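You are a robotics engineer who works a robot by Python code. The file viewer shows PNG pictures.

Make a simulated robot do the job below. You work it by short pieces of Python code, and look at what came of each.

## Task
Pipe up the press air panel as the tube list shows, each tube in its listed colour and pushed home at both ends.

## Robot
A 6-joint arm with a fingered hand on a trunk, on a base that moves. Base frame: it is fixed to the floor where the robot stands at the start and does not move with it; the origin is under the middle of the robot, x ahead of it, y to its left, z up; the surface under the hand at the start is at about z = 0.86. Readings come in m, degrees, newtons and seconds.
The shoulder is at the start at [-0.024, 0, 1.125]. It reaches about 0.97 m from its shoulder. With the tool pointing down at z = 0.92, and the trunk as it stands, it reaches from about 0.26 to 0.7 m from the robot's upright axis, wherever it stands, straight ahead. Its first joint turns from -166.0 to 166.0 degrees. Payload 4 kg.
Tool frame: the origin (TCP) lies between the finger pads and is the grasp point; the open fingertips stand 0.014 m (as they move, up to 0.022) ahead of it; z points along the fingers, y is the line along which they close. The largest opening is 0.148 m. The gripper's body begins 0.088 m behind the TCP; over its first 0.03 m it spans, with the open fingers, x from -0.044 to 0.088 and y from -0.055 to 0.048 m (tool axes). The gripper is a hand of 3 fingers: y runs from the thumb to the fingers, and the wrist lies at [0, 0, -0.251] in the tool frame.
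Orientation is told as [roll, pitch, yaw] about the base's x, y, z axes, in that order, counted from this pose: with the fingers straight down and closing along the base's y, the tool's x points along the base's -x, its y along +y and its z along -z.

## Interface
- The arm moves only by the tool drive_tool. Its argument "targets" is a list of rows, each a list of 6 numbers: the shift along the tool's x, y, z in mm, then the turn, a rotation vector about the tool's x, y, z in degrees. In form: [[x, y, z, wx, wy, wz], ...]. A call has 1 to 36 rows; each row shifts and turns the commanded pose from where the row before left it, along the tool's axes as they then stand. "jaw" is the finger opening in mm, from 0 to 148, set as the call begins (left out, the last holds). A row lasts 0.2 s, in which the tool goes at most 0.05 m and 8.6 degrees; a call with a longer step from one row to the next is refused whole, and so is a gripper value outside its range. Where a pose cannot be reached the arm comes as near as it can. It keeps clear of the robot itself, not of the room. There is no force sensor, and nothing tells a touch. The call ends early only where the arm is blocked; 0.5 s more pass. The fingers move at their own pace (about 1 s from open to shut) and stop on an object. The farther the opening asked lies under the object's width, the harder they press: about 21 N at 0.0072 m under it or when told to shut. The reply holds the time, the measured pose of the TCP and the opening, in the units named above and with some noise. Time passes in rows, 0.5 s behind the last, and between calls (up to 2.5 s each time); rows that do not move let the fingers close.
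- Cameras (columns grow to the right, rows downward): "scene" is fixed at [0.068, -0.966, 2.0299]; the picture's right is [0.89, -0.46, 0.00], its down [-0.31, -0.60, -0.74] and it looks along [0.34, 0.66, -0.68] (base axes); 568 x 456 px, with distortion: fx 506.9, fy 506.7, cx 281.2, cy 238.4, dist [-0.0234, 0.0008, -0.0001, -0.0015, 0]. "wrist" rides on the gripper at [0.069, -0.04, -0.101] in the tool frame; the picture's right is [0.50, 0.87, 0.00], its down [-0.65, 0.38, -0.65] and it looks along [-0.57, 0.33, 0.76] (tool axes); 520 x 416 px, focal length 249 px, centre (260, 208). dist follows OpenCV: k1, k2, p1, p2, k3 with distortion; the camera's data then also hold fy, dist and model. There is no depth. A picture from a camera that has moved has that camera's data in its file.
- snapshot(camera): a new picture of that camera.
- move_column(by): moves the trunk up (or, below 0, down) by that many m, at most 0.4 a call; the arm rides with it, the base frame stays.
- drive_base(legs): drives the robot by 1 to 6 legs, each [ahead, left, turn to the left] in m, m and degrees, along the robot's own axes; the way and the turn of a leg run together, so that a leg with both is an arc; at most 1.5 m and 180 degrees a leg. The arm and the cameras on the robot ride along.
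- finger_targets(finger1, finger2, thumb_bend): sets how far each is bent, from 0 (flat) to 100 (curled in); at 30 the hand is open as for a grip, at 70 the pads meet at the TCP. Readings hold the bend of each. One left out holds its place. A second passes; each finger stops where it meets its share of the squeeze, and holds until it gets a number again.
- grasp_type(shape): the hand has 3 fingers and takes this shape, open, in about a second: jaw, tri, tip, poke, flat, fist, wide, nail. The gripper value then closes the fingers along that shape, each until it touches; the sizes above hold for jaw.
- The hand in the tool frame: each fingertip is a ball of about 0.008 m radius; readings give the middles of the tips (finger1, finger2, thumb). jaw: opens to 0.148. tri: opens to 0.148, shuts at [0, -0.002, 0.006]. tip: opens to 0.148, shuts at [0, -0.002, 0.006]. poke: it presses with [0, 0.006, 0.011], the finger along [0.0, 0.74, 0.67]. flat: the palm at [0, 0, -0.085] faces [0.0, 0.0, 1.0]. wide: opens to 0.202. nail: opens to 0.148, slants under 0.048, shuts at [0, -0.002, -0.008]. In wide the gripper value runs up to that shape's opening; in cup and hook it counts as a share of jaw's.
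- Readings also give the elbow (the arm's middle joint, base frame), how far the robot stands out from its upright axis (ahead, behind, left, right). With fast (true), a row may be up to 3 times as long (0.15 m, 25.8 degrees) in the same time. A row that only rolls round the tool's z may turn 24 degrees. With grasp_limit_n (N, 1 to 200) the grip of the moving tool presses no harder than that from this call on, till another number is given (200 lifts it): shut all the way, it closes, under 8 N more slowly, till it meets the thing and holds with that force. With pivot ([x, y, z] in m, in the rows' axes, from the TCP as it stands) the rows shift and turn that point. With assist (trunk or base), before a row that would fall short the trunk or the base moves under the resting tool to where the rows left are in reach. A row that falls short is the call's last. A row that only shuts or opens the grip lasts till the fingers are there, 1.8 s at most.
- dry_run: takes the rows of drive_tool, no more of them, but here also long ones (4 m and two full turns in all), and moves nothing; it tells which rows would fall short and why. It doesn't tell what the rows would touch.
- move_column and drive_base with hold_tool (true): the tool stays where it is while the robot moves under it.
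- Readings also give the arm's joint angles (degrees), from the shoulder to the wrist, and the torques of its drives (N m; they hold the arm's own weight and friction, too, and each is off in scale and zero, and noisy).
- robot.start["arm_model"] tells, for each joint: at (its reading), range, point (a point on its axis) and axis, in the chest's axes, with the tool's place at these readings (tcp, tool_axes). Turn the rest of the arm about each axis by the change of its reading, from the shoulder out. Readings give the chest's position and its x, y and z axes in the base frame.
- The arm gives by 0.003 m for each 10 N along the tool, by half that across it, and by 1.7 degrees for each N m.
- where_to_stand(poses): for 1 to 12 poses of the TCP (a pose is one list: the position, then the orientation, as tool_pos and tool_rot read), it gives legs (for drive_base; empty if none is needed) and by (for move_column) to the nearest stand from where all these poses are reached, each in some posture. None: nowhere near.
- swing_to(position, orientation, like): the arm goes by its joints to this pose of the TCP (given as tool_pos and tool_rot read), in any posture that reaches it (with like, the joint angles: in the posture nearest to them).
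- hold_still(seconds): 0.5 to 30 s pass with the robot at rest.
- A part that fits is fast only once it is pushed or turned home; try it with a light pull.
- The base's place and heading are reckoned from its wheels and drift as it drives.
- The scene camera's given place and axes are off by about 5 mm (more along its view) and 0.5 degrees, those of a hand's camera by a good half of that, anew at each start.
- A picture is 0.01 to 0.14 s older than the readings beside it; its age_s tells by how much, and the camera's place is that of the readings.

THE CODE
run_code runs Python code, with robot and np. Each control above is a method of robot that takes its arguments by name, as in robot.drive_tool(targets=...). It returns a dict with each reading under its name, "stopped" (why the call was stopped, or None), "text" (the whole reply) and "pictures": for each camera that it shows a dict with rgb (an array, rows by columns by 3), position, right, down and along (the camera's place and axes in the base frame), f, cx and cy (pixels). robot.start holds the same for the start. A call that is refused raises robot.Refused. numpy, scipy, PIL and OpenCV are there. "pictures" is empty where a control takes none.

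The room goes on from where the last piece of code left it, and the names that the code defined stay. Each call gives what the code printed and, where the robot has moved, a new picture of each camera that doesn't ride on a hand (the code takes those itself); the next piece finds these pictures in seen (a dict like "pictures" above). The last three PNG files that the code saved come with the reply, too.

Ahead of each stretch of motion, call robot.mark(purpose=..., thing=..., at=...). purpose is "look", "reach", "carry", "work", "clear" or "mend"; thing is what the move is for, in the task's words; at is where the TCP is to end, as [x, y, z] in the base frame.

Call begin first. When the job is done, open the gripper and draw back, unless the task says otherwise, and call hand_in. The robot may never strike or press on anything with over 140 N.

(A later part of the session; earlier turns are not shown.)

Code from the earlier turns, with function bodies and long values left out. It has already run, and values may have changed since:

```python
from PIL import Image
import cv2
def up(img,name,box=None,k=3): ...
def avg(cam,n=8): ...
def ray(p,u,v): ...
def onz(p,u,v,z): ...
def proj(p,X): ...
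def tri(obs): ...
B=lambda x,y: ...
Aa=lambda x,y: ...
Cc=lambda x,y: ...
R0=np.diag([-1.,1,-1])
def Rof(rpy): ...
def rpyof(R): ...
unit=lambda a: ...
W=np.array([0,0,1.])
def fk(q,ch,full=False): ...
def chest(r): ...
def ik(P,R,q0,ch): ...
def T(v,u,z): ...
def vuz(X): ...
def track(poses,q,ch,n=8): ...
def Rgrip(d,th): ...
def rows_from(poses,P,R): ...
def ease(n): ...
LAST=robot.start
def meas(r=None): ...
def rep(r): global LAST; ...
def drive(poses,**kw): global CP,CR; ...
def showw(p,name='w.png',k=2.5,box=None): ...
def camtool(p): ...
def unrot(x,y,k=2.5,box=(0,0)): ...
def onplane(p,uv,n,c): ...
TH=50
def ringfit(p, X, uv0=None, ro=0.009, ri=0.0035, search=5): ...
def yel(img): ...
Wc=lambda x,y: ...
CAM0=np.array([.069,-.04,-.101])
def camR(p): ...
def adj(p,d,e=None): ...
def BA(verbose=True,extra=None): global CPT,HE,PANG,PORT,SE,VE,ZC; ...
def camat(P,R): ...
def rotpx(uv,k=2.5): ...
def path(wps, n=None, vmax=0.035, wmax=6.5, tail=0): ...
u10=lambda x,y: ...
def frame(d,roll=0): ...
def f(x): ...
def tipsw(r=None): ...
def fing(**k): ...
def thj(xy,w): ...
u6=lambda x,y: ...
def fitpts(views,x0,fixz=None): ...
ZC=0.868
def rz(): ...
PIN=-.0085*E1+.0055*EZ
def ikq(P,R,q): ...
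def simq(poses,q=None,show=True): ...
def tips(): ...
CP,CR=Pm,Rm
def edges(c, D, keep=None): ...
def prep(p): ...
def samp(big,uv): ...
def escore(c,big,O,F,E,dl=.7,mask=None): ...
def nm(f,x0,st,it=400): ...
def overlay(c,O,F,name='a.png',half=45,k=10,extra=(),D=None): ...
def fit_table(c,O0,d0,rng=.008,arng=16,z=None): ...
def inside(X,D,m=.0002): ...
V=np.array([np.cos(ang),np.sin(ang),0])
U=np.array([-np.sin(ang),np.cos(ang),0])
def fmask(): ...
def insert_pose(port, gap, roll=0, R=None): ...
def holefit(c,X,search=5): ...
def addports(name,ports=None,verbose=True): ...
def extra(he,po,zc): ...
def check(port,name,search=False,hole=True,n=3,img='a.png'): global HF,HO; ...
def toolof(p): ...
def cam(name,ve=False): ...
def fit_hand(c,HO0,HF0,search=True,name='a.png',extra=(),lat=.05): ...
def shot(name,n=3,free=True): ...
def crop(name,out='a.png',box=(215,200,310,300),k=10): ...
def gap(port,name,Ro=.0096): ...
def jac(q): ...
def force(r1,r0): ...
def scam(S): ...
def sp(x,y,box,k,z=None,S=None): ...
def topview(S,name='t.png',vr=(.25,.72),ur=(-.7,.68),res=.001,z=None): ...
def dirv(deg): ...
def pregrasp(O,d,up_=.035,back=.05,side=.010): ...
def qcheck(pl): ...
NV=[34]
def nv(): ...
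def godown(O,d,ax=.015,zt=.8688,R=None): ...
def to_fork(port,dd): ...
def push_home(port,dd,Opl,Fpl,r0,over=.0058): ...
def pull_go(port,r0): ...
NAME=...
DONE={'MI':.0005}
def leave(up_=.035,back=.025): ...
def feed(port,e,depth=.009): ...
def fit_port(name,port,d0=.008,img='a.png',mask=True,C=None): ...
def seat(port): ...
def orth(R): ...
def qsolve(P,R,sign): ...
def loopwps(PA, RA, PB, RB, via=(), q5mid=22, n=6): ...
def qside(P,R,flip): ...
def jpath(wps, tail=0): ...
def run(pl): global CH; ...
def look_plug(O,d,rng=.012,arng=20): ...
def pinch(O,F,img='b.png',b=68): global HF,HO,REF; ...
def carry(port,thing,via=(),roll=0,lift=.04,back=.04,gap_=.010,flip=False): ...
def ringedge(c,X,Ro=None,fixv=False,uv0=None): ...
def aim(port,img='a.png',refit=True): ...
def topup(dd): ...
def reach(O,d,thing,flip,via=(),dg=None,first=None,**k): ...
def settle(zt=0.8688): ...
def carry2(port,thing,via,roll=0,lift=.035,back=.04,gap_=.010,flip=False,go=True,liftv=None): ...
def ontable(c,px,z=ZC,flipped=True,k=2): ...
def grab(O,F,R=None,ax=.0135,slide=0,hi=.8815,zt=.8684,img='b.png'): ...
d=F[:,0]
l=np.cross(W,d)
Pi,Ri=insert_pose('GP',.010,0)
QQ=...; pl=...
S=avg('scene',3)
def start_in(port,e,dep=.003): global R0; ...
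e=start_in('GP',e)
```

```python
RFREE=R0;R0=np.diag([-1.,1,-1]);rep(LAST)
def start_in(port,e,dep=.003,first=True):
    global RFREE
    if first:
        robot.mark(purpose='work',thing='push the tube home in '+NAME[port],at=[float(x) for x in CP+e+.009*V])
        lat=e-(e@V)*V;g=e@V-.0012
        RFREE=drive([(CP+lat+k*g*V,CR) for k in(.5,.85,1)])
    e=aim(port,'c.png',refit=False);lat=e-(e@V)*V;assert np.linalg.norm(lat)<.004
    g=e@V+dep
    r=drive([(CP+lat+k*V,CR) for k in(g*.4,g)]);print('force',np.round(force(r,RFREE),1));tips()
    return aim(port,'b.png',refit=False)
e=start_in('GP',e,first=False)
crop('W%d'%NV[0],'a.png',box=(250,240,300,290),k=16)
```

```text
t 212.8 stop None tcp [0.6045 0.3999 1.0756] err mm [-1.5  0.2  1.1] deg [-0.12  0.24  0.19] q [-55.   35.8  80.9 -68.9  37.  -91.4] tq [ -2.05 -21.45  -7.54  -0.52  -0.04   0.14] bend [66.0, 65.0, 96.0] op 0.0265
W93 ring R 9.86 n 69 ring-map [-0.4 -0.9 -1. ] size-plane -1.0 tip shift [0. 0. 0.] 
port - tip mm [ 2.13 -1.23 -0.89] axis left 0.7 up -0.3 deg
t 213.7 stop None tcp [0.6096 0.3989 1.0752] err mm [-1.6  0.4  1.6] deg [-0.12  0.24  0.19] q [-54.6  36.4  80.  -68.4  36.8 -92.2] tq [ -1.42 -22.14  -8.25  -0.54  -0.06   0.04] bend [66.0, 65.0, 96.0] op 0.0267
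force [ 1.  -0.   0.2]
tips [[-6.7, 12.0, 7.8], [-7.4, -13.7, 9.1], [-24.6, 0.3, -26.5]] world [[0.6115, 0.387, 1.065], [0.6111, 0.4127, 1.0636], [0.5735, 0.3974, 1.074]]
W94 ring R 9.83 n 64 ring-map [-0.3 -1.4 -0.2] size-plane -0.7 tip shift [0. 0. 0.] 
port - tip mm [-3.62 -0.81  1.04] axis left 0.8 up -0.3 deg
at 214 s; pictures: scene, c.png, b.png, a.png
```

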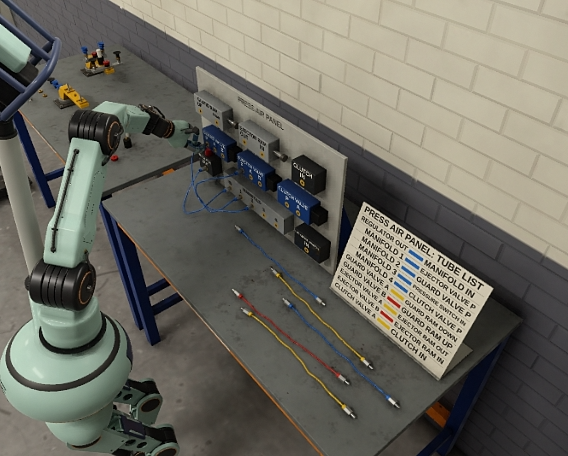

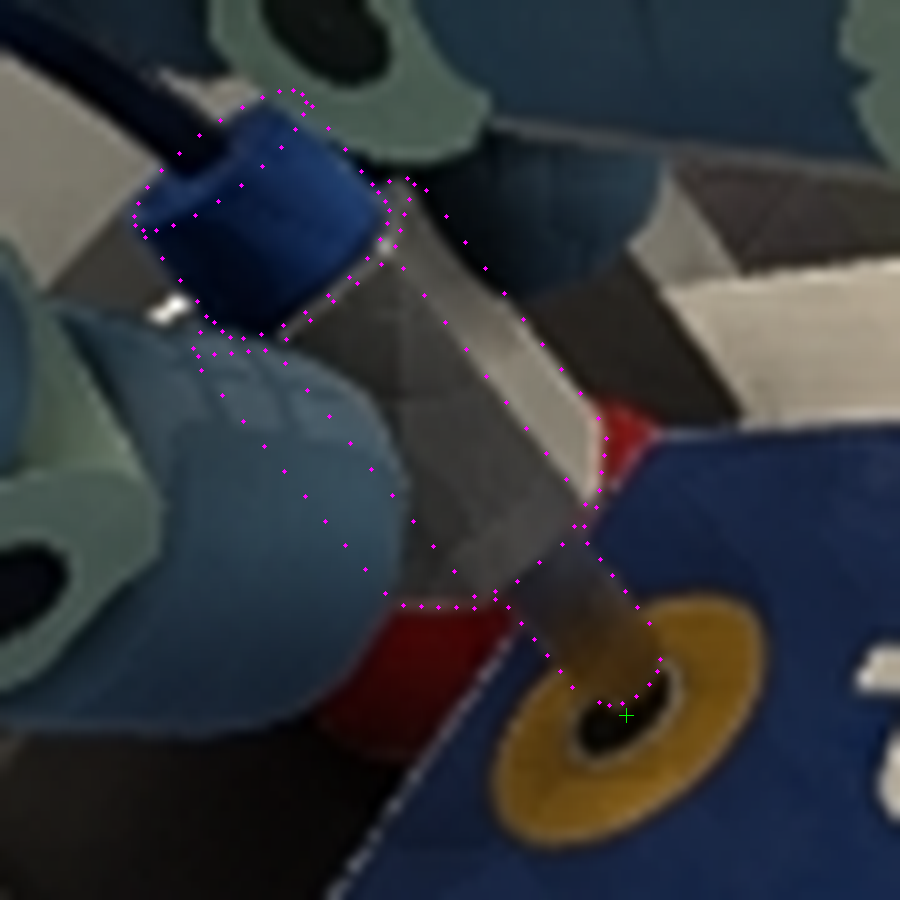

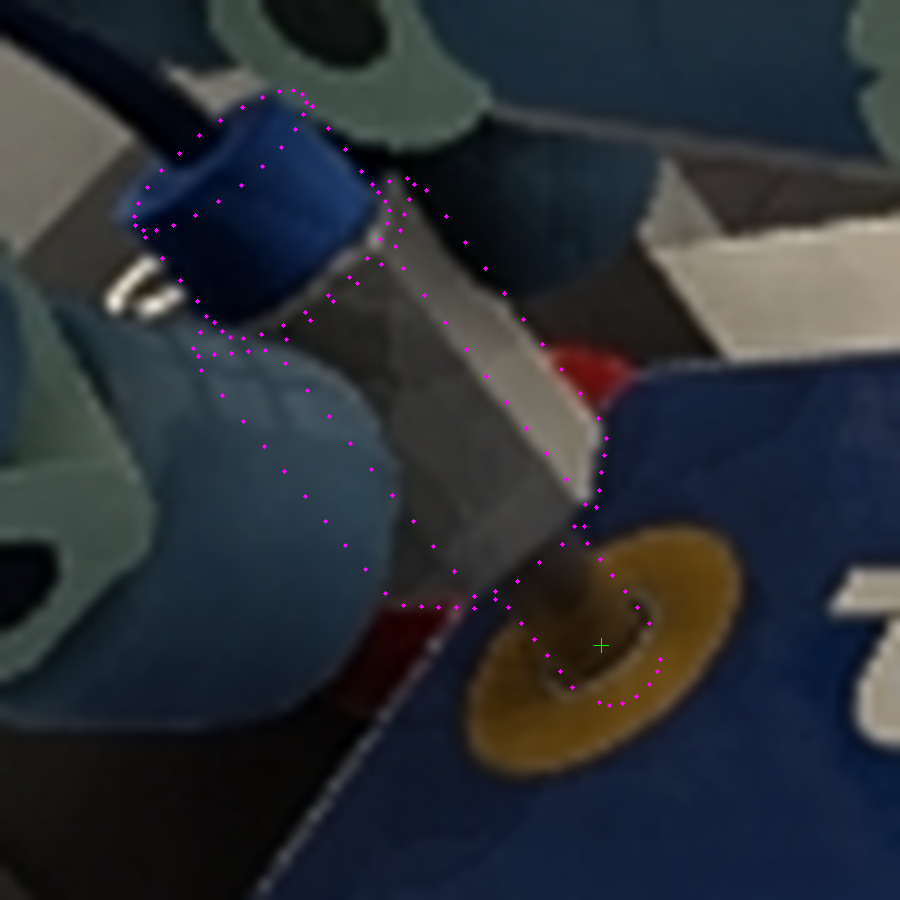

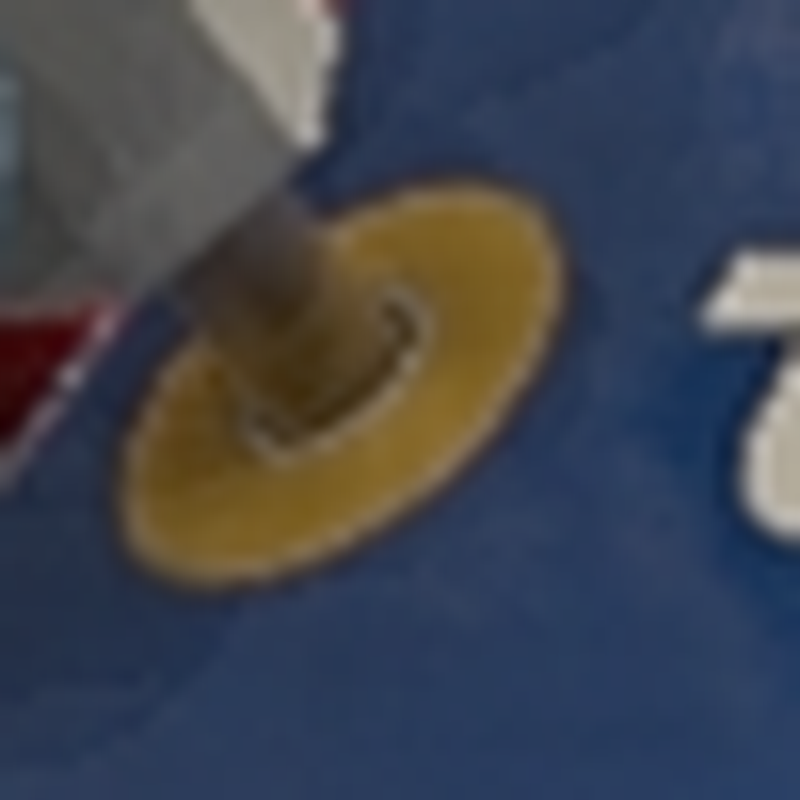

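```python
def feed_on(port,e,more=None):
    dd,O_,F_=fit_port('W%d'%NV[0],port,img='c.png');lat=(e-(e@V)*V)*.6
    g=more or min(.007,dd-.0052)
    r=drive([(CP+lat+k*g*V,CR) for k in(.35,.7,1)]);print('fed %.1f force'%(g*1000),np.round(force(r,RFREE),1));tips()
    n=nv();shot(n,2,free=False);return fit_port(n,port)[0]
dd=feed_on('GP',e,.0052)
```

```text
W94 shoulder off face 10.4 mm roll,pitch,yaw [ 1.3 -5.3 -2.1] score 7.23 pinch in plug [-16.   -0.8   5.9] ring-map [-0.  -1.1 -0.5]
t 214.5 stop None tcp [0.6157 0.3992 1.0767] err mm [-0.7  1.1  2.5] deg [-0.02  0.24  0.19] q [-54.3  36.8  79.  -67.6  36.7 -93.3] tq [ -0.41 -21.98  -8.48  -0.77  -0.07   0.07] bend [65.0, 64.0, 93.0] op 0.0263
fed 5.2 force [ 3.7  0.  -0.3]
tips [[-7.3, 12.4, 7.7], [-8.2, -14.2, 9.5], [-24.6, 0.3, -26.5]] world [[0.6171, 0.3868, 1.0661], [0.617, 0.4134, 1.0643], [0.5796, 0.3976, 1.0755]]
W95 shoulder off face 6.7 mm roll,pitch,yaw [ 0.4 -5.8 -2. ] score 7.01 pinch in plug [-15.5  -0.7   5.8] ring-map [-0.  -0.5  0.4]
at 215 s; pictures: scene, c.png, a.png
```

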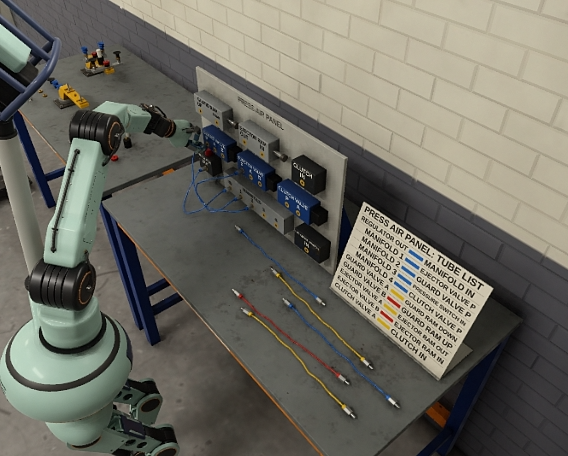

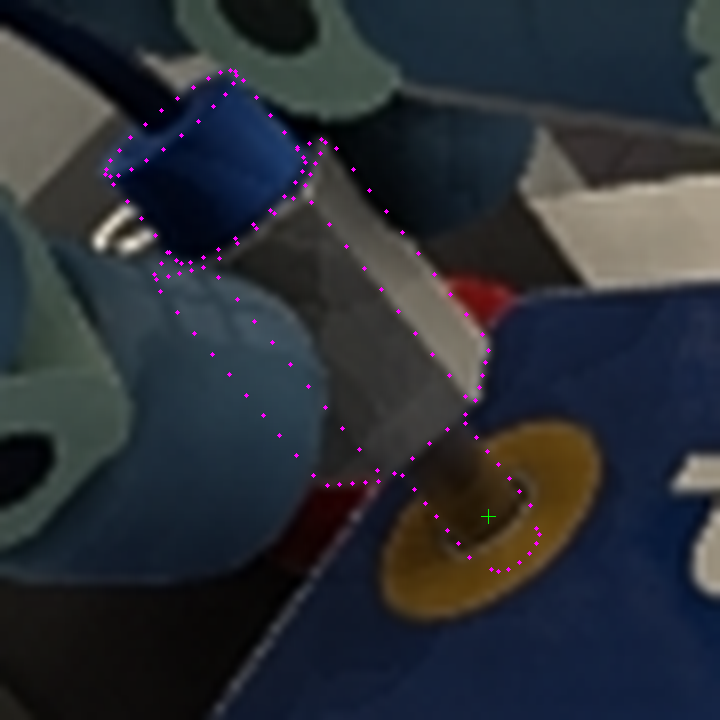

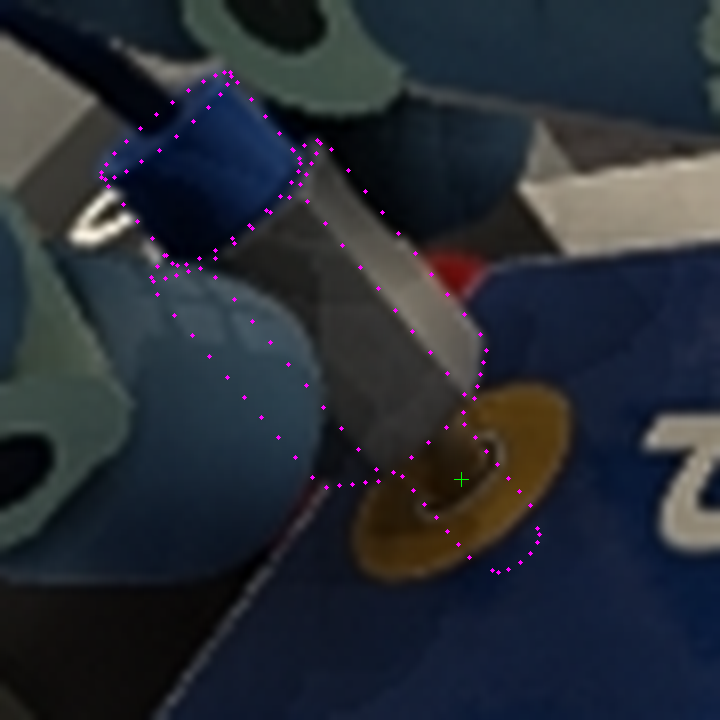

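```python
def pull_go(port,r0):
    robot.mark(purpose='clear',thing='tube at '+NAME[port],at=[float(x) for x in CP-.012*V])
    r=drive([(CP-k*V,CR) for k in(.006,.012)]);print('pull',np.round(force(r,r0),1))
    r=fing(finger1=62.7,finger2=62.7)
    n=nv();shot(n,2);DONE[port]=fit_port(n,port,mask=False)[0]
S=seat('GP')
```

```text
t 215.8 stop None tcp [0.6159 0.3987 1.075 ] err mm [-0.5  0.7  0.8] deg [-0.12  0.14  0.09] q [-54.2  36.9  78.9 -67.7  36.6 -93.3] tq [ -2.38 -22.15  -7.44  -0.39   0.05   0.03] bend [62.0, 62.0, 96.0] op 0.0258
tips [[-12.1, 20.2, 6.0], [-10.5, -20.7, 5.7], [-24.6, 0.3, -26.5]] world [[0.6132, 0.3784, 1.062], [0.6126, 0.4193, 1.0633], [0.5798, 0.3972, 1.0738]]
W96 shoulder off face 7.6 mm roll,pitch,yaw [ 0.8 -4.4  1.1] score 6.65 pinch in plug [-18.3  -0.7   4.3] ring-map [-0.  -0.8 -0.4]
to fork [-23.4   1.1  -8. ]
t 216.9 stop None tcp [0.5923 0.4001 1.0663] err mm [-0.7  1.   0.1] deg [-0.12  0.14  0.09] q [-55.7  35.   84.  -71.8  36.8 -87.3] tq [ -2.38 -21.75  -7.03  -0.39   0.2    0.12] bend [62.0, 62.0, 96.0] op 0.026
t 218.2 stop None tcp [0.5913 0.3998 1.0672] err mm [-1.7  0.7  1. ] deg [-0.12  0.14  0.19] q [-55.8  35.   84.1 -71.8  36.8 -87.3] tq [ -2.13 -22.29  -7.92  -0.58   0.05   0.09] bend [68.0, 68.0, 98.0] op 0.0257
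tips [[-5.2, 9.3, 7.0], [-5.0, -9.0, 6.6], [-24.6, 0.3, -26.5]] world [[0.5935, 0.3906, 1.0587], [0.5927, 0.4088, 1.0591], [0.5552, 0.3982, 1.066]]
W97 shoulder off face 7.4 mm roll,pitch,yaw [-0.5 -4.3  0.8] score 6.88 pinch in plug [-37.9  -0.1   2. ] ring-map [-0.  -0.6 -0.9]
t 219.6 stop None tcp [0.6001 0.3994 1.0674] err mm [-9.   0.4  1.2] deg [-0.12  0.34  0.29] q [-55.   36.3  81.5 -69.6  36.5 -90.3] tq [  3.6  -24.89 -13.44  -2.49   0.     0.05] bend [70.0, 70.0, 94.0] op 0.0298
push 16.1 mm, force [18.3  1.5  2.7]
tips [[-3.7, 9.2, 5.8], [-1.4, -8.1, 6.1], [-23.7, 0.4, -31.4]] world [[0.6024, 0.3903, 1.0608], [0.6035, 0.4077, 1.0623], [0.5609, 0.3976, 1.0702]]
W98 shoulder off face 0.3 mm roll,pitch,yaw [ 2.4 -0.8 -1.1] score 6.47 pinch in plug [-35.   -1.6   1.6] ring-map [0. 0. 0.]
t 220.5 stop None tcp [0.5976 0.3981 1.0677] err mm [ 0.5 -0.9  1.5] deg [-0.02  0.14  0.09] q [-55.3  35.4  83.3 -71.5  36.5 -87.9] tq [ -3.62 -20.3   -5.62  -0.03   0.16   0.12] bend [69.0, 68.0, 95.0] op 0.0298
pull [-2.9  0.  -1.1]
t 221.9 stop None tcp [0.5967 0.3973 1.0682] err mm [-0.4 -1.8  2. ] deg [-0.12  0.34  0.09] q [-55.4  35.3  83.5 -71.4  36.6 -87.9] tq [ -2.03 -21.4   -7.41  -0.45   0.13   0.09] bend [62.0, 62.0, 94.0] op 0.0279
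tips [[-10.7, 19.8, 6.4], [-11.6, -20.5, 6.0], [-24.4, 0.0, -29.9]] world [[0.5951, 0.3774, 1.056], [0.5929, 0.4177, 1.0555], [0.5581, 0.396, 1.0695]]
W99 shoulder off face 1.2 mm roll,pitch,yaw [ 1.4 -0.2  1.9] score 6.75 pinch in plug [-44.2   0.5  -5.7] ring-map [-0.  -1.3  0.2]
at 222 s; pictures: scene, b.png, a.png, t.png
```

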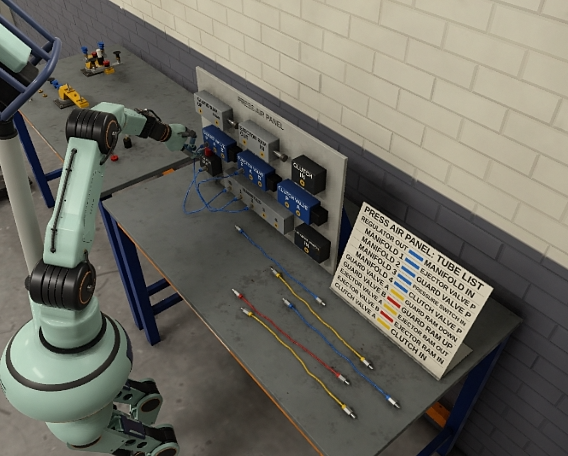

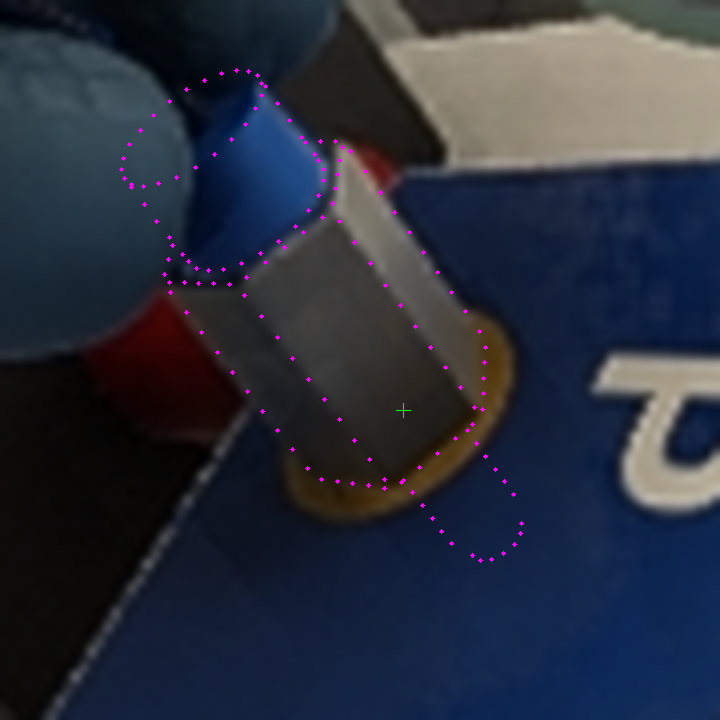

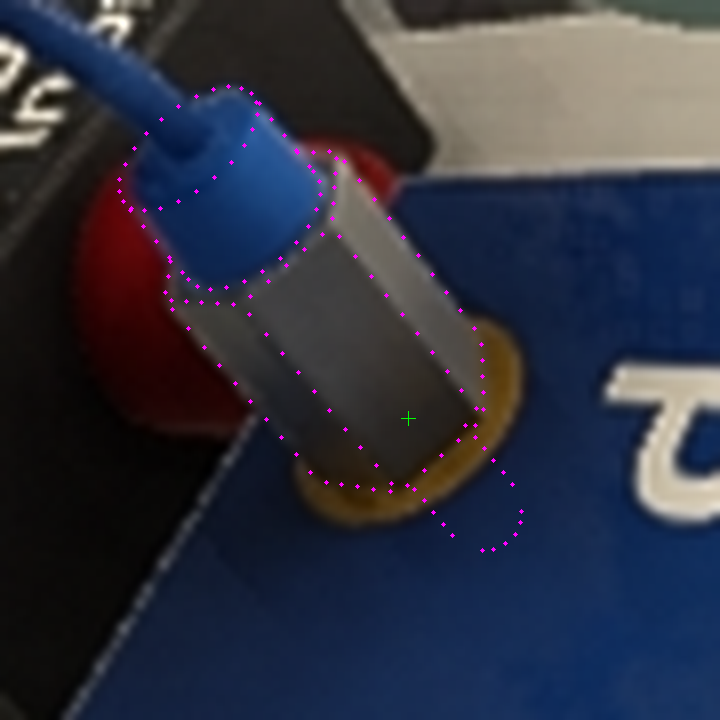

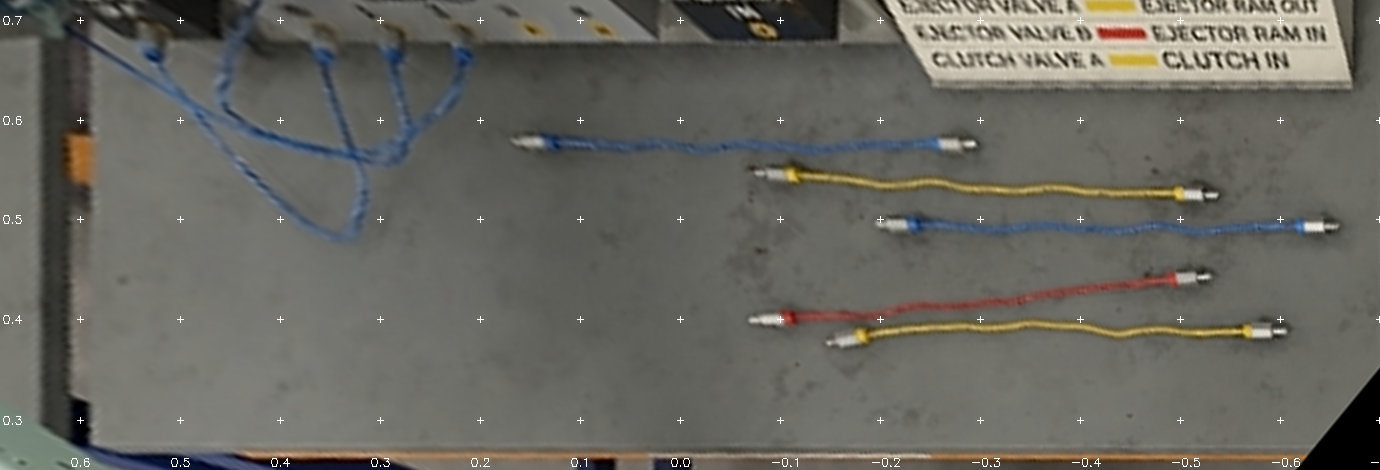

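```python
def rect(n,port,half=.016,res=.00008):
    c=cam(n);C=ringedge(c,PORT[port])[0];a=np.arange(-half,half,res);uu,ww=np.meshgrid(-a,-a)
    X=C+uu[...,None]*U+ww[...,None]*W;uv=proj(c,X.reshape(-1,3)).reshape(*uu.shape,2).astype(np.float32)
    im=cv2.remap(((c['rgb']/255)**.6*255).astype(np.float32),uv[...,0],uv[...,1],cv2.INTER_CUBIC).clip(0,255).astype(np.uint8).copy();m=len(a)//2
    for r in(.007,.00805,.0098): cv2.circle(im,(m,m),int(r/res),(255,0,255),1)
    cv2.putText(im,n+' '+port,(5,18),0,.6,(255,255,255));print(n,np.round(vuz(unit(C-c['position'])),2));return im
Image.fromarray(np.vstack([np.hstack([rect(n,p) for n,p in row]) for row in([('W98','GP'),('W62','EP'),('W75','M2')],[('W99','GP'),('W63','EP'),('W76','M2')])])).save('a.png');print(DONE)
```

```text
W98 [ 0.58  0.45 -0.68]
W62 [ 0.6   0.41 -0.69]
W75 [ 0.6   0.68 -0.43]
W99 [ 0.6   0.45 -0.66]
W63 [ 0.63  0.41 -0.67]
W76 [ 0.62  0.67 -0.41]
{'MI': 0.0005, 'RO': np.float64(4.5922503407934016e-05), 'M1': np.float64(-0.00012377238613069748), 'EP': np.float64(-8.632799858533598e-06), 'M2': np.float64(-0.00040429430633322867), 'GP': np.float64(0.001160560480959461)}
at 222 s; pictures: a.png
```

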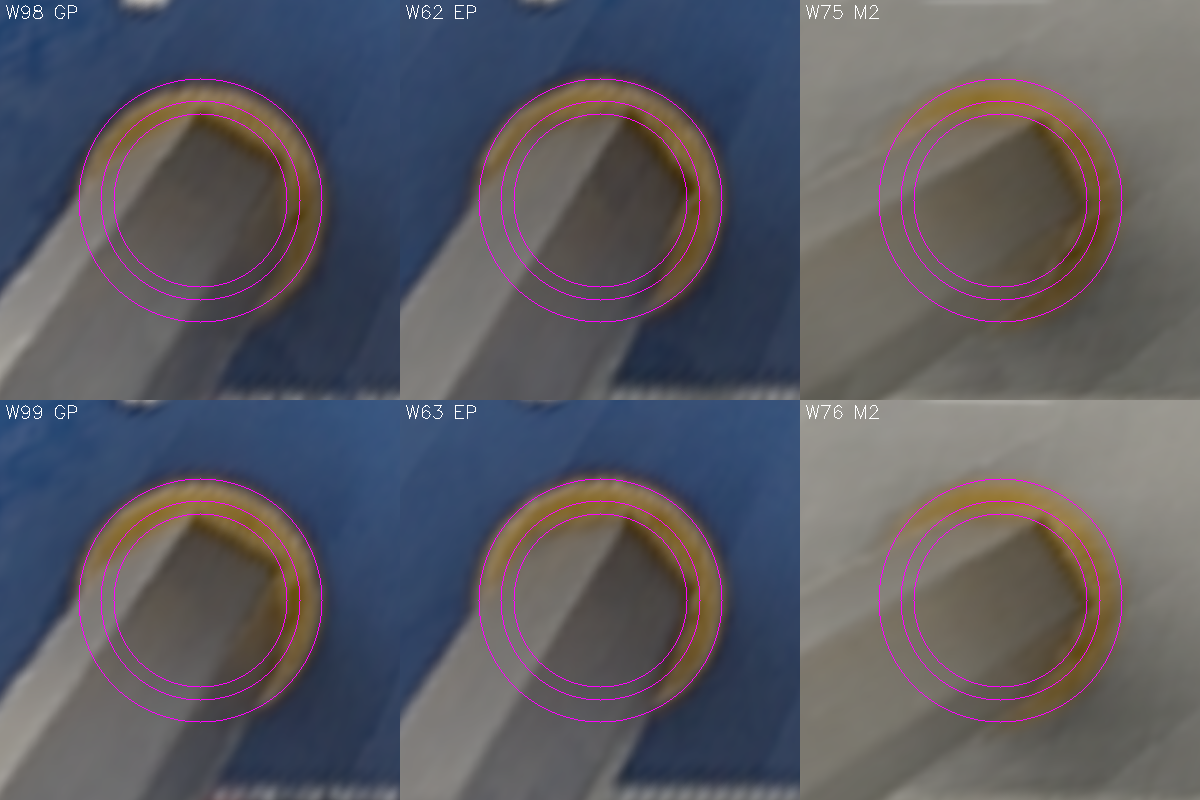

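```python
def plan_show(pl,k=2):
    for P,R in pl[::k]+pl[-1:]:
        a=vuz(R@Rgrip([1,0,0],TH).T@[1,0,0])
        print(np.round(vuz(P),3),'wrist',np.round(vuz(P-.251*R[:,2]),3),'cam',np.round(vuz(P+R@CAM0),3),'dir',round(np.degrees(np.arctan2(a[1],a[0]))),'pitch',round(np.degrees(np.arcsin(a[2]))))
O=T(.579,.149,ZC);d=dirv(90);dg=dirv(58)
Pn,Rn=pregrasp(O-.014*d+.014*dg,dg,up_=.032,back=.045,side=.008)
pl,QQ=jpath([(CP+.04*W-.03*V,CR,2,False),(T(.49,.27,1.13),None,1,None),(T(.49,.10,1.07),None,1,None),(Pn+.045*W-.015*V,Rn,1,True),(Pn,Rn,2,True)])
plan_show(pl)
Pg=O-.0135*d-Rn@PIN;print('grasp cam',vuz(Pg+Rn@CAM0),np.round(qside(Pg,Rn,True)))
for a in(75,90,97): 
    R_=Rgrip(dirv(a),TH);P_=T(.525,.133,.8815);print(a,np.round(qside(P_,R_,True)),vuz(P_+R_@CAM0))
```

```text
rows 21 q min [ -57.    2.   84.  -95.  -45. -143.] max [ -3.  38. 128. -70.  38. -88.] end [  -3.   38.  106.  -93.  -44. -143.] pitch [41. 41. 42. 43. 44. 43. 40.]
[0.59  0.399 1.076] wrist [0.4   0.393 1.239] cam [0.542 0.329 1.172] dir 2 pitch -1
[0.571 0.395 1.099] wrist [0.382 0.388 1.263] cam [0.524 0.325 1.195] dir 3 pitch -1
[0.544 0.361 1.113] wrist [0.359 0.336 1.281] cam [0.508 0.289 1.213] dir 10 pitch -2
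[0.512 0.307 1.123] wrist [0.334 0.255 1.292] cam [0.489 0.233 1.225] dir 20 pitch -2
[0.49  0.246 1.121] wrist [0.32  0.174 1.291] cam [0.477 0.172 1.225] dir 28 pitch -3
[0.49  0.179 1.098] wrist [0.329 0.096 1.271] cam [0.484 0.106 1.204] dir 33 pitch -4
[0.491 0.115 1.073] wrist [0.339 0.02  1.248] cam [0.493 0.042 1.179] dir 37 pitch -5
[0.514 0.097 1.022] wrist [ 0.383 -0.026  1.198] cam [0.529 0.021 1.125] dir 46 pitch -4
[0.54  0.095 0.97 ] wrist [ 0.431 -0.059  1.136] cam [0.568 0.015 1.067] dir 55 pitch -2
[0.555 0.094 0.933] wrist [ 0.453 -0.07   1.094] cam [0.586 0.013 1.029] dir 58 pitch 0
[0.563 0.094 0.91 ] wrist [ 0.461 -0.069  1.071] cam [0.594 0.013 1.005] dir 58 pitch 0
[0.563 0.094 0.91 ] wrist [ 0.461 -0.069  1.071] cam [0.594 0.013 1.005] dir 58 pitch 0
grasp cam [0.6108 0.0562 0.9733] [  -8.   43.    0.  103.  -87.  -42. -145.]
75 [  -5.   43.    0.  103. -105.  -51. -145.] [0.5783 0.0652 0.9771]
90 [  -5.   47.    0.   91. -120.  -61. -141.] [0.594  0.0813 0.9771]
97 [  -6.   50.    0.   85. -126.  -66. -140.] [0.5998 0.0901 0.9771]
at 222 s; pictures: none, as the robot has not moved
```

```python
dg=dirv(55);Pn,Rn=pregrasp(O-.009*d+.014*dg,dg,up_=.032,back=.045,side=.008)
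pl,QQ=jpath([(CP+.04*W-.03*V,CR,2,False),(T(.49,.27,1.13),None,1,None),(T(.49,.10,1.07),None,1,None),(Pn+.045*W-.015*V,Rn,1,True),(Pn,Rn,2,True)])
robot.mark(purpose='reach',thing='blue tube for MANIFOLD 3, first end',at=[float(x) for x in O-.009*d+.013*W])
run(pl);O,F=look_plug(O,d)
S=avg('scene',3);up(S['rgb'],'s.png',(150,130,320,320),5)
```

```text
rows 21 q min [ -57.    2.   84.  -90.  -42. -145.] max [ -4.  37. 129. -70.  38. -88.] end [  -4.   37.  109.  -88.  -42. -145.] pitch [41. 41. 43. 43. 44. 43. 40.]
t 226.6 stop None tcp [0.559  0.1021 0.9091] err mm [-1.5  2.5 -0.6] deg [-0.08  0.06  0.01] q [  -4.7   37.2  109.1  -87.4  -42.2 -144.9] tq [  0.24 -19.44  -4.5    0.42  -0.68   0.12] bend [62.0, 62.0, 95.0] op 0.026
plug [0.5786 0.1527 0.8677] dir 89.8 roll 4.3 score 7.44
at 227 s; pictures: scene, w.png, a.png, s.png
```

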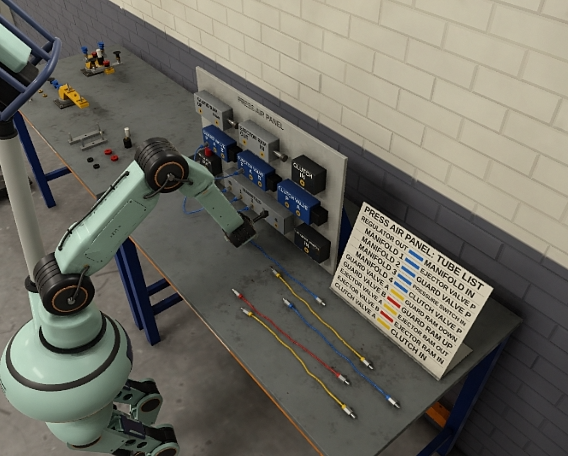

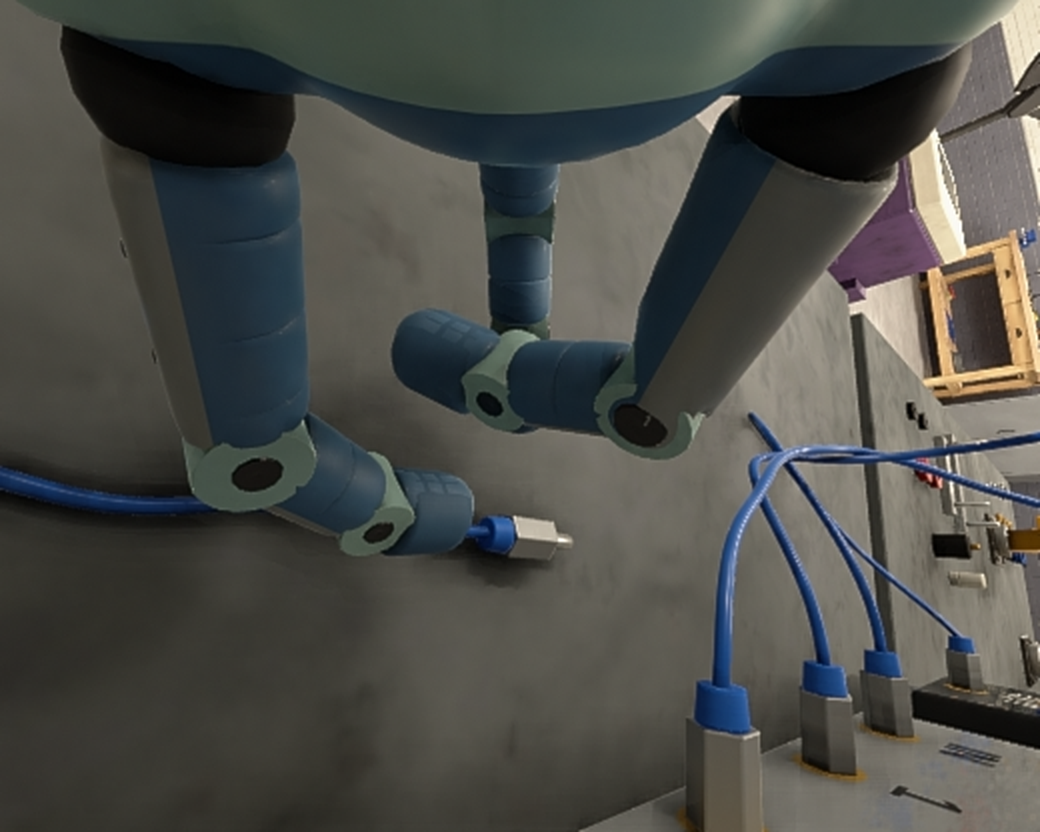

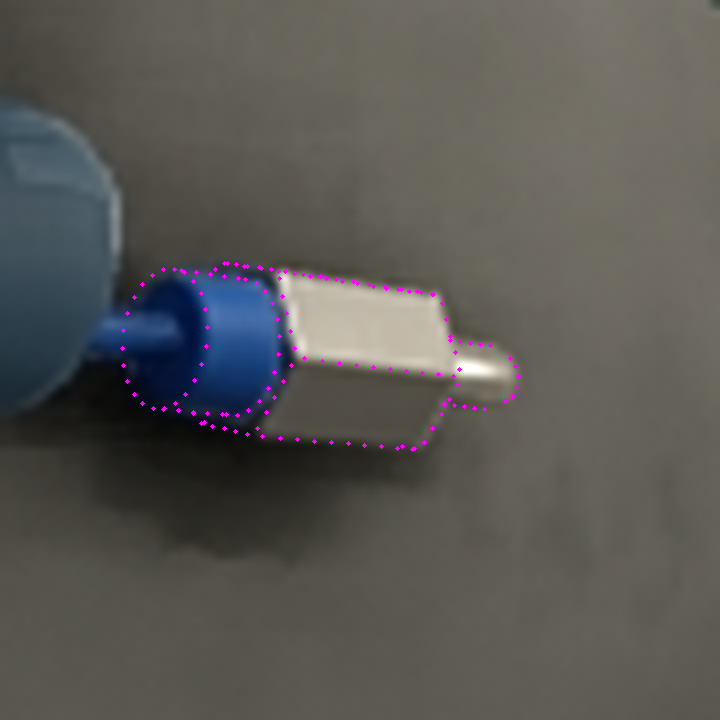

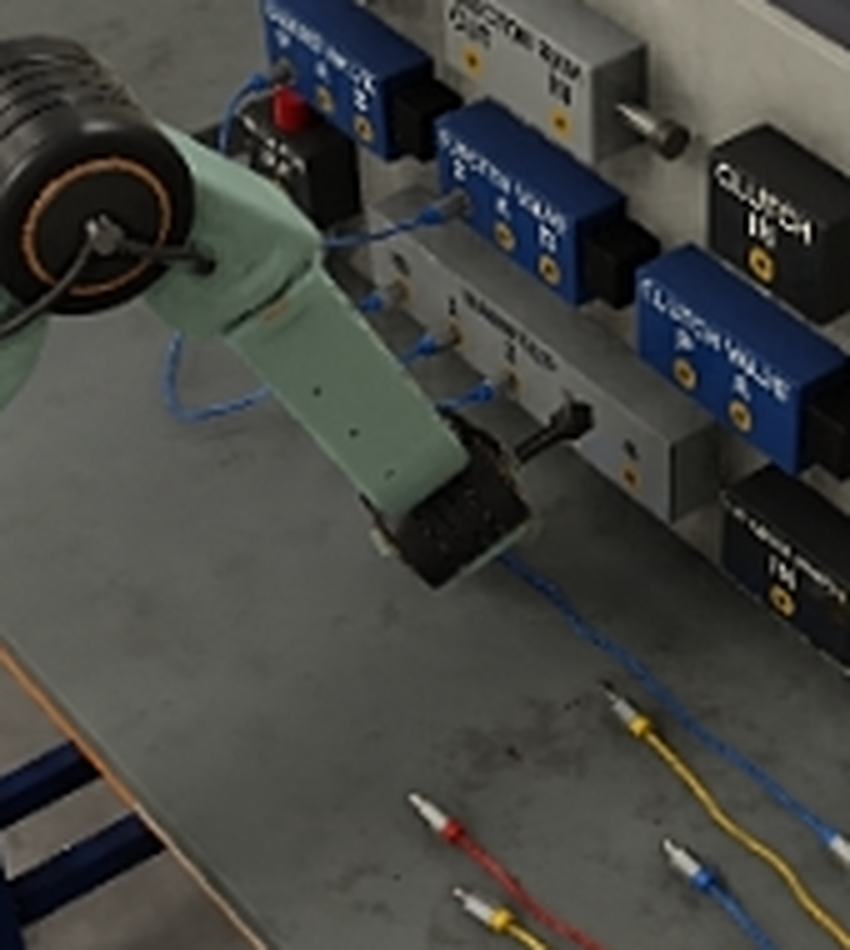

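```python
d=F[:,0];R1=Rgrip(dirv(55),TH);Pg=O-.009*d-R1@PIN;Pg[2]=.8815
R2=Rgrip(dirv(96),TH);P2=T(.517,.1335,.87)-R2@PIN;P2[2]=.8815
R15=Rgrip(dirv(72),TH);P15=T(.548,.140,.87)-R15@PIN;P15[2]=.8815
pl=path([(Pg+.016*W-.001*V,R1,2),(Pg,R1,2),(Pg,R1,.6),(P15,R15,3),(P2,R2,3)])
plan_show(pl,1)
run(pl);tips()
O,F=look_plug(T(.5195,.148,ZC),dirv(100),rng=.01,arng=16)
print(np.round((tipsw()[:2]-O)@frame(F[:,0])*1000,1))
```

```text
[0.565 0.111 0.907] wrist [ 0.454 -0.047  1.068] cam [0.592 0.029 1.002] dir 55 pitch 0
[0.57  0.125 0.903] wrist [ 0.46  -0.033  1.064] cam [0.597 0.043 0.998] dir 55 pitch 0
[0.576 0.138 0.898] wrist [ 0.465 -0.02   1.059] cam [0.602 0.056 0.993] dir 55 pitch 0
[0.579 0.144 0.892] wrist [ 0.468 -0.013  1.053] cam [0.605 0.063 0.987] dir 55 pitch 0
[0.579 0.145 0.885] wrist [ 0.469 -0.013  1.046] cam [0.606 0.063 0.981] dir 55 pitch 0
[0.577 0.144 0.882] wrist [ 0.47  -0.016  1.043] cam [0.606 0.063 0.977] dir 57 pitch 0
[0.568 0.143 0.882] wrist [ 0.475 -0.025  1.043] cam [0.604 0.065 0.977] dir 61 pitch 0
[0.558 0.142 0.882] wrist [ 0.482 -0.034  1.043] cam [0.601 0.068 0.977] dir 67 pitch 0
[0.549 0.141 0.882] wrist [ 0.49  -0.042  1.043] cam [0.599 0.071 0.977] dir 72 pitch 0
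[0.54  0.14  0.882] wrist [ 0.501 -0.049  1.043] cam [0.597 0.075 0.977] dir 78 pitch 0
[0.533 0.138 0.882] wrist [ 0.512 -0.053  1.043] cam [0.596 0.079 0.977] dir 84 pitch 0
[0.526 0.137 0.882] wrist [ 0.522 -0.056  1.043] cam [0.594 0.084 0.977] dir 89 pitch 0
[0.521 0.136 0.882] wrist [ 0.531 -0.056  1.043] cam [0.592 0.087 0.977] dir 93 pitch 0
[0.517 0.135 0.882] wrist [ 0.537 -0.056  1.043] cam [0.591 0.091 0.977] dir 96 pitch 0
[0.517 0.135 0.882] wrist [ 0.537 -0.056  1.043] cam [0.591 0.091 0.977] dir 96 pitch 0
t 229.9 stop None tcp [0.5162 0.1347 0.8832] err mm [-0.7 -0.1  1.7] deg [0.08 0.21 0.11] q [  -5.8   48.6   88.3 -124.7  -64.2 -140.5] tq [ -0.1  -23.14  -5.04   0.59  -0.62   0.11] bend [62.0, 62.0, 94.0] op 0.0261
tips [[-10.7, 19.8, 6.4], [-11.6, -20.5, 6.0], [-23.6, 0.3, -27.1]] world [[0.536, 0.1348, 0.8708], [0.496, 0.1296, 0.8705], [0.5203, 0.099, 0.8825]]
plug [0.5155 0.1455 0.8677] dir 112.4 roll 8.7 score 7.31
[[-17.7 -15.    3.1]
 [ -7.2  24.    2.8]]
at 230 s; pictures: scene, w.png, a.png
```

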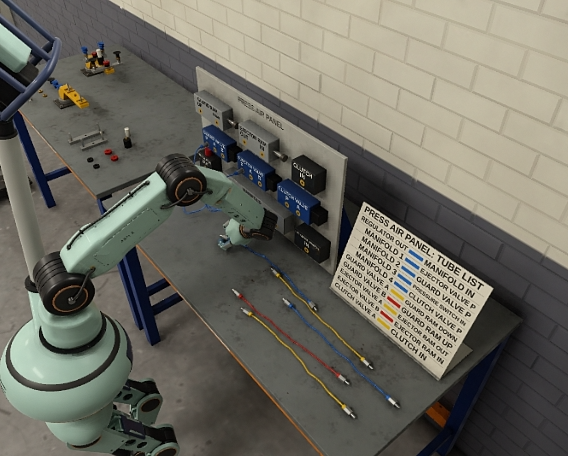

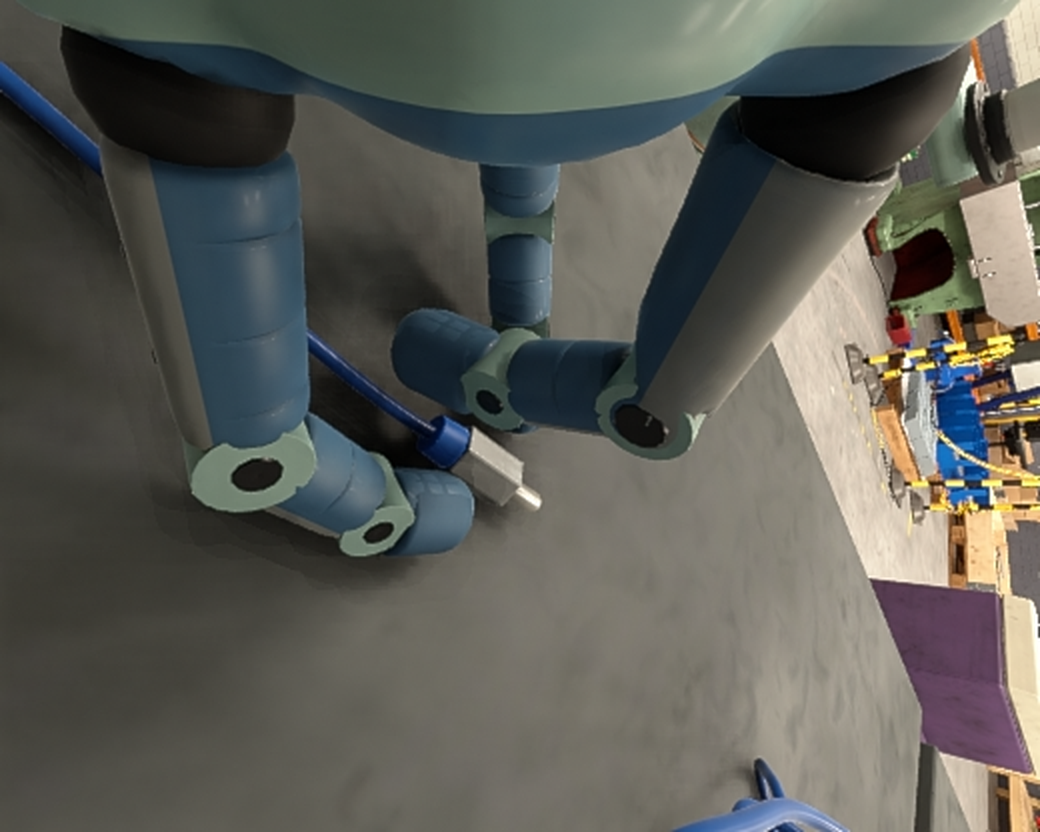

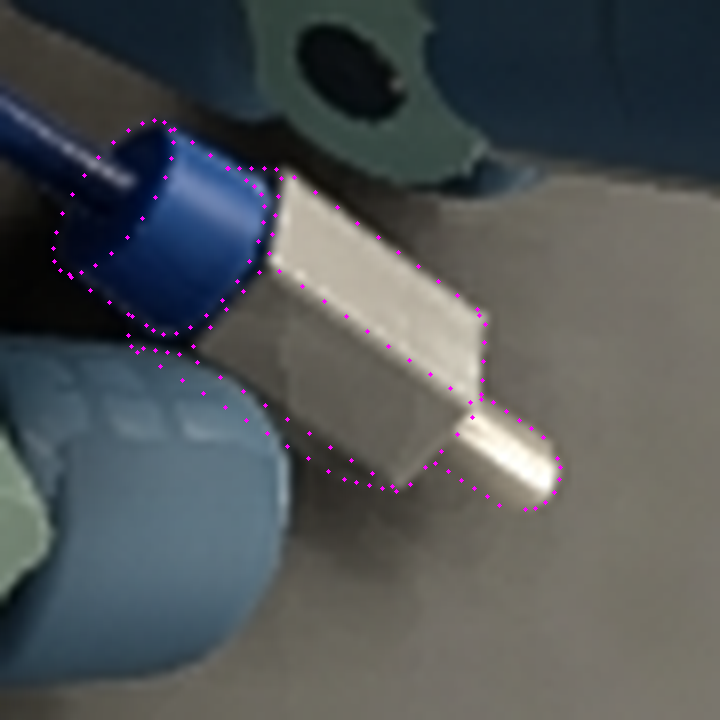

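```python
def grab(O,F,R=None,ax=.0135,slide=0,hi=.8815,zt=.8684,img='b.png',there=False):
    d=F[:,0];R=Rgrip(d,TH) if R is None else R;Pg=O-ax*d-R@PIN;Pg[2]=hi
    print('wrist',vuz(Pg-.251*R[:,2]),'cam',vuz(Pg+R@CAM0),'q',np.round(ikq(Pg,R,LAST['joint angles'])))
    drive(path(([] if there else [(Pg+(.004 if slide else .012)*W-(slide or .002)*d,R,1.5)])+[(Pg,R,2)]))
    print('open',np.round((tipsw()[:2]-O)@frame(d)*1000,1).tolist());z1=meas()[0][2]
    fing(finger1=65,finger2=65)
    t=np.mean(LAST['fingertips'][:2],0);z=np.mean([z1,meas()[0][2],CP[2]+.0012])+(CR@t)[2];dz=min(0,max(-.005,zt-z));print('tips z',round(z,4),'sink',round(dz*1000,1))
    drive([(CP+.65*dz*W,CR),(CP+dz*W,CR)]);print('settled',np.round((tipsw()[:2]-O)@frame(d)*1000,1).tolist())
    pinch(O,F,img)
grab(O,F,R=Rgrip(dirv(104),TH),there=True,ax=.013)
```

```text
wrist [ 0.5666 -0.0519  1.0428] cam [0.5996 0.1012 0.9771] q [  -7.   52.    0.   81. -131.  -70. -140.]
t 231.0 stop None tcp [0.5187 0.1348 0.8812] err mm [-1.5  0.2 -0.3] deg [-0.07  0.29 -0.09] q [  -6.6   51.8   80.6 -131.   -70.5 -139.5] tq [ -0.61 -23.71  -5.12   0.67  -0.55   0.06] bend [62.0, 62.0, 94.0] op 0.0261
open [[-15.9, -18.1, 1.1], [-10.9, 21.9, 0.9]]
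t 232.0 stop None tcp [0.5189 0.1348 0.8814] err mm [-1.3  0.1 -0.1] deg [-0.05  0.19 -0.09] q [  -6.6   51.8   80.6 -130.9  -70.4 -139.5] tq [ -0.35 -23.57  -5.06   0.6   -0.56   0.06] bend [65.0, 65.0, 94.0] op 0.0251
tips [[-9.6, 14.4, 5.8], [-9.0, -14.9, 5.2], [-23.6, 0.3, -27.1]] world [[0.5332, 0.1366, 0.8703], [0.5048, 0.1295, 0.8712], [0.5278, 0.1, 0.8807]]
tips z 0.8711 sink -2.7
t 232.8 stop None tcp [0.5202 0.1354 0.881 ] err mm [0.1 0.8 2.2] deg [-0.05  0.19 -0.09] q [  -6.6   52.1   80.5 -130.9  -70.3 -139.7] tq [ -0.34 -23.7   -4.96   0.49  -0.53   0.06] bend [65.0, 65.0, 94.0] op 0.0259
settled [[-14.9, -14.5, 2.2], [-10.7, 14.5, 3.1]]
t 234.1 stop None tcp [0.5201 0.1357 0.8814] err mm [-0.   1.   2.6] deg [0.05 0.22 0.01] q [  -6.6   52.1   80.5 -130.9  -70.3 -139.7] tq [  0.17 -23.13  -4.93   0.31  -0.26   0.11] bend [65.0, 65.0, 94.0] op 0.0255
tips [[-9.3, 14.4, 7.3], [-9.5, -14.4, 7.0], [-23.6, 0.3, -27.1]] world [[0.5341, 0.1388, 0.8695], [0.5062, 0.1315, 0.8697], [0.529, 0.1009, 0.8807]]
tip distance 28.8
held: score 7.14 pitch up 0.5 yaw left 3.0 roll 13.8; pinch in plug frame [-13.6   0.2   3. ] tip(tool) [ 6.  -2.  29.9] spread [0.4, 0.2, 0.9, 0.5]
at 235 s; pictures: scene, b.png
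```

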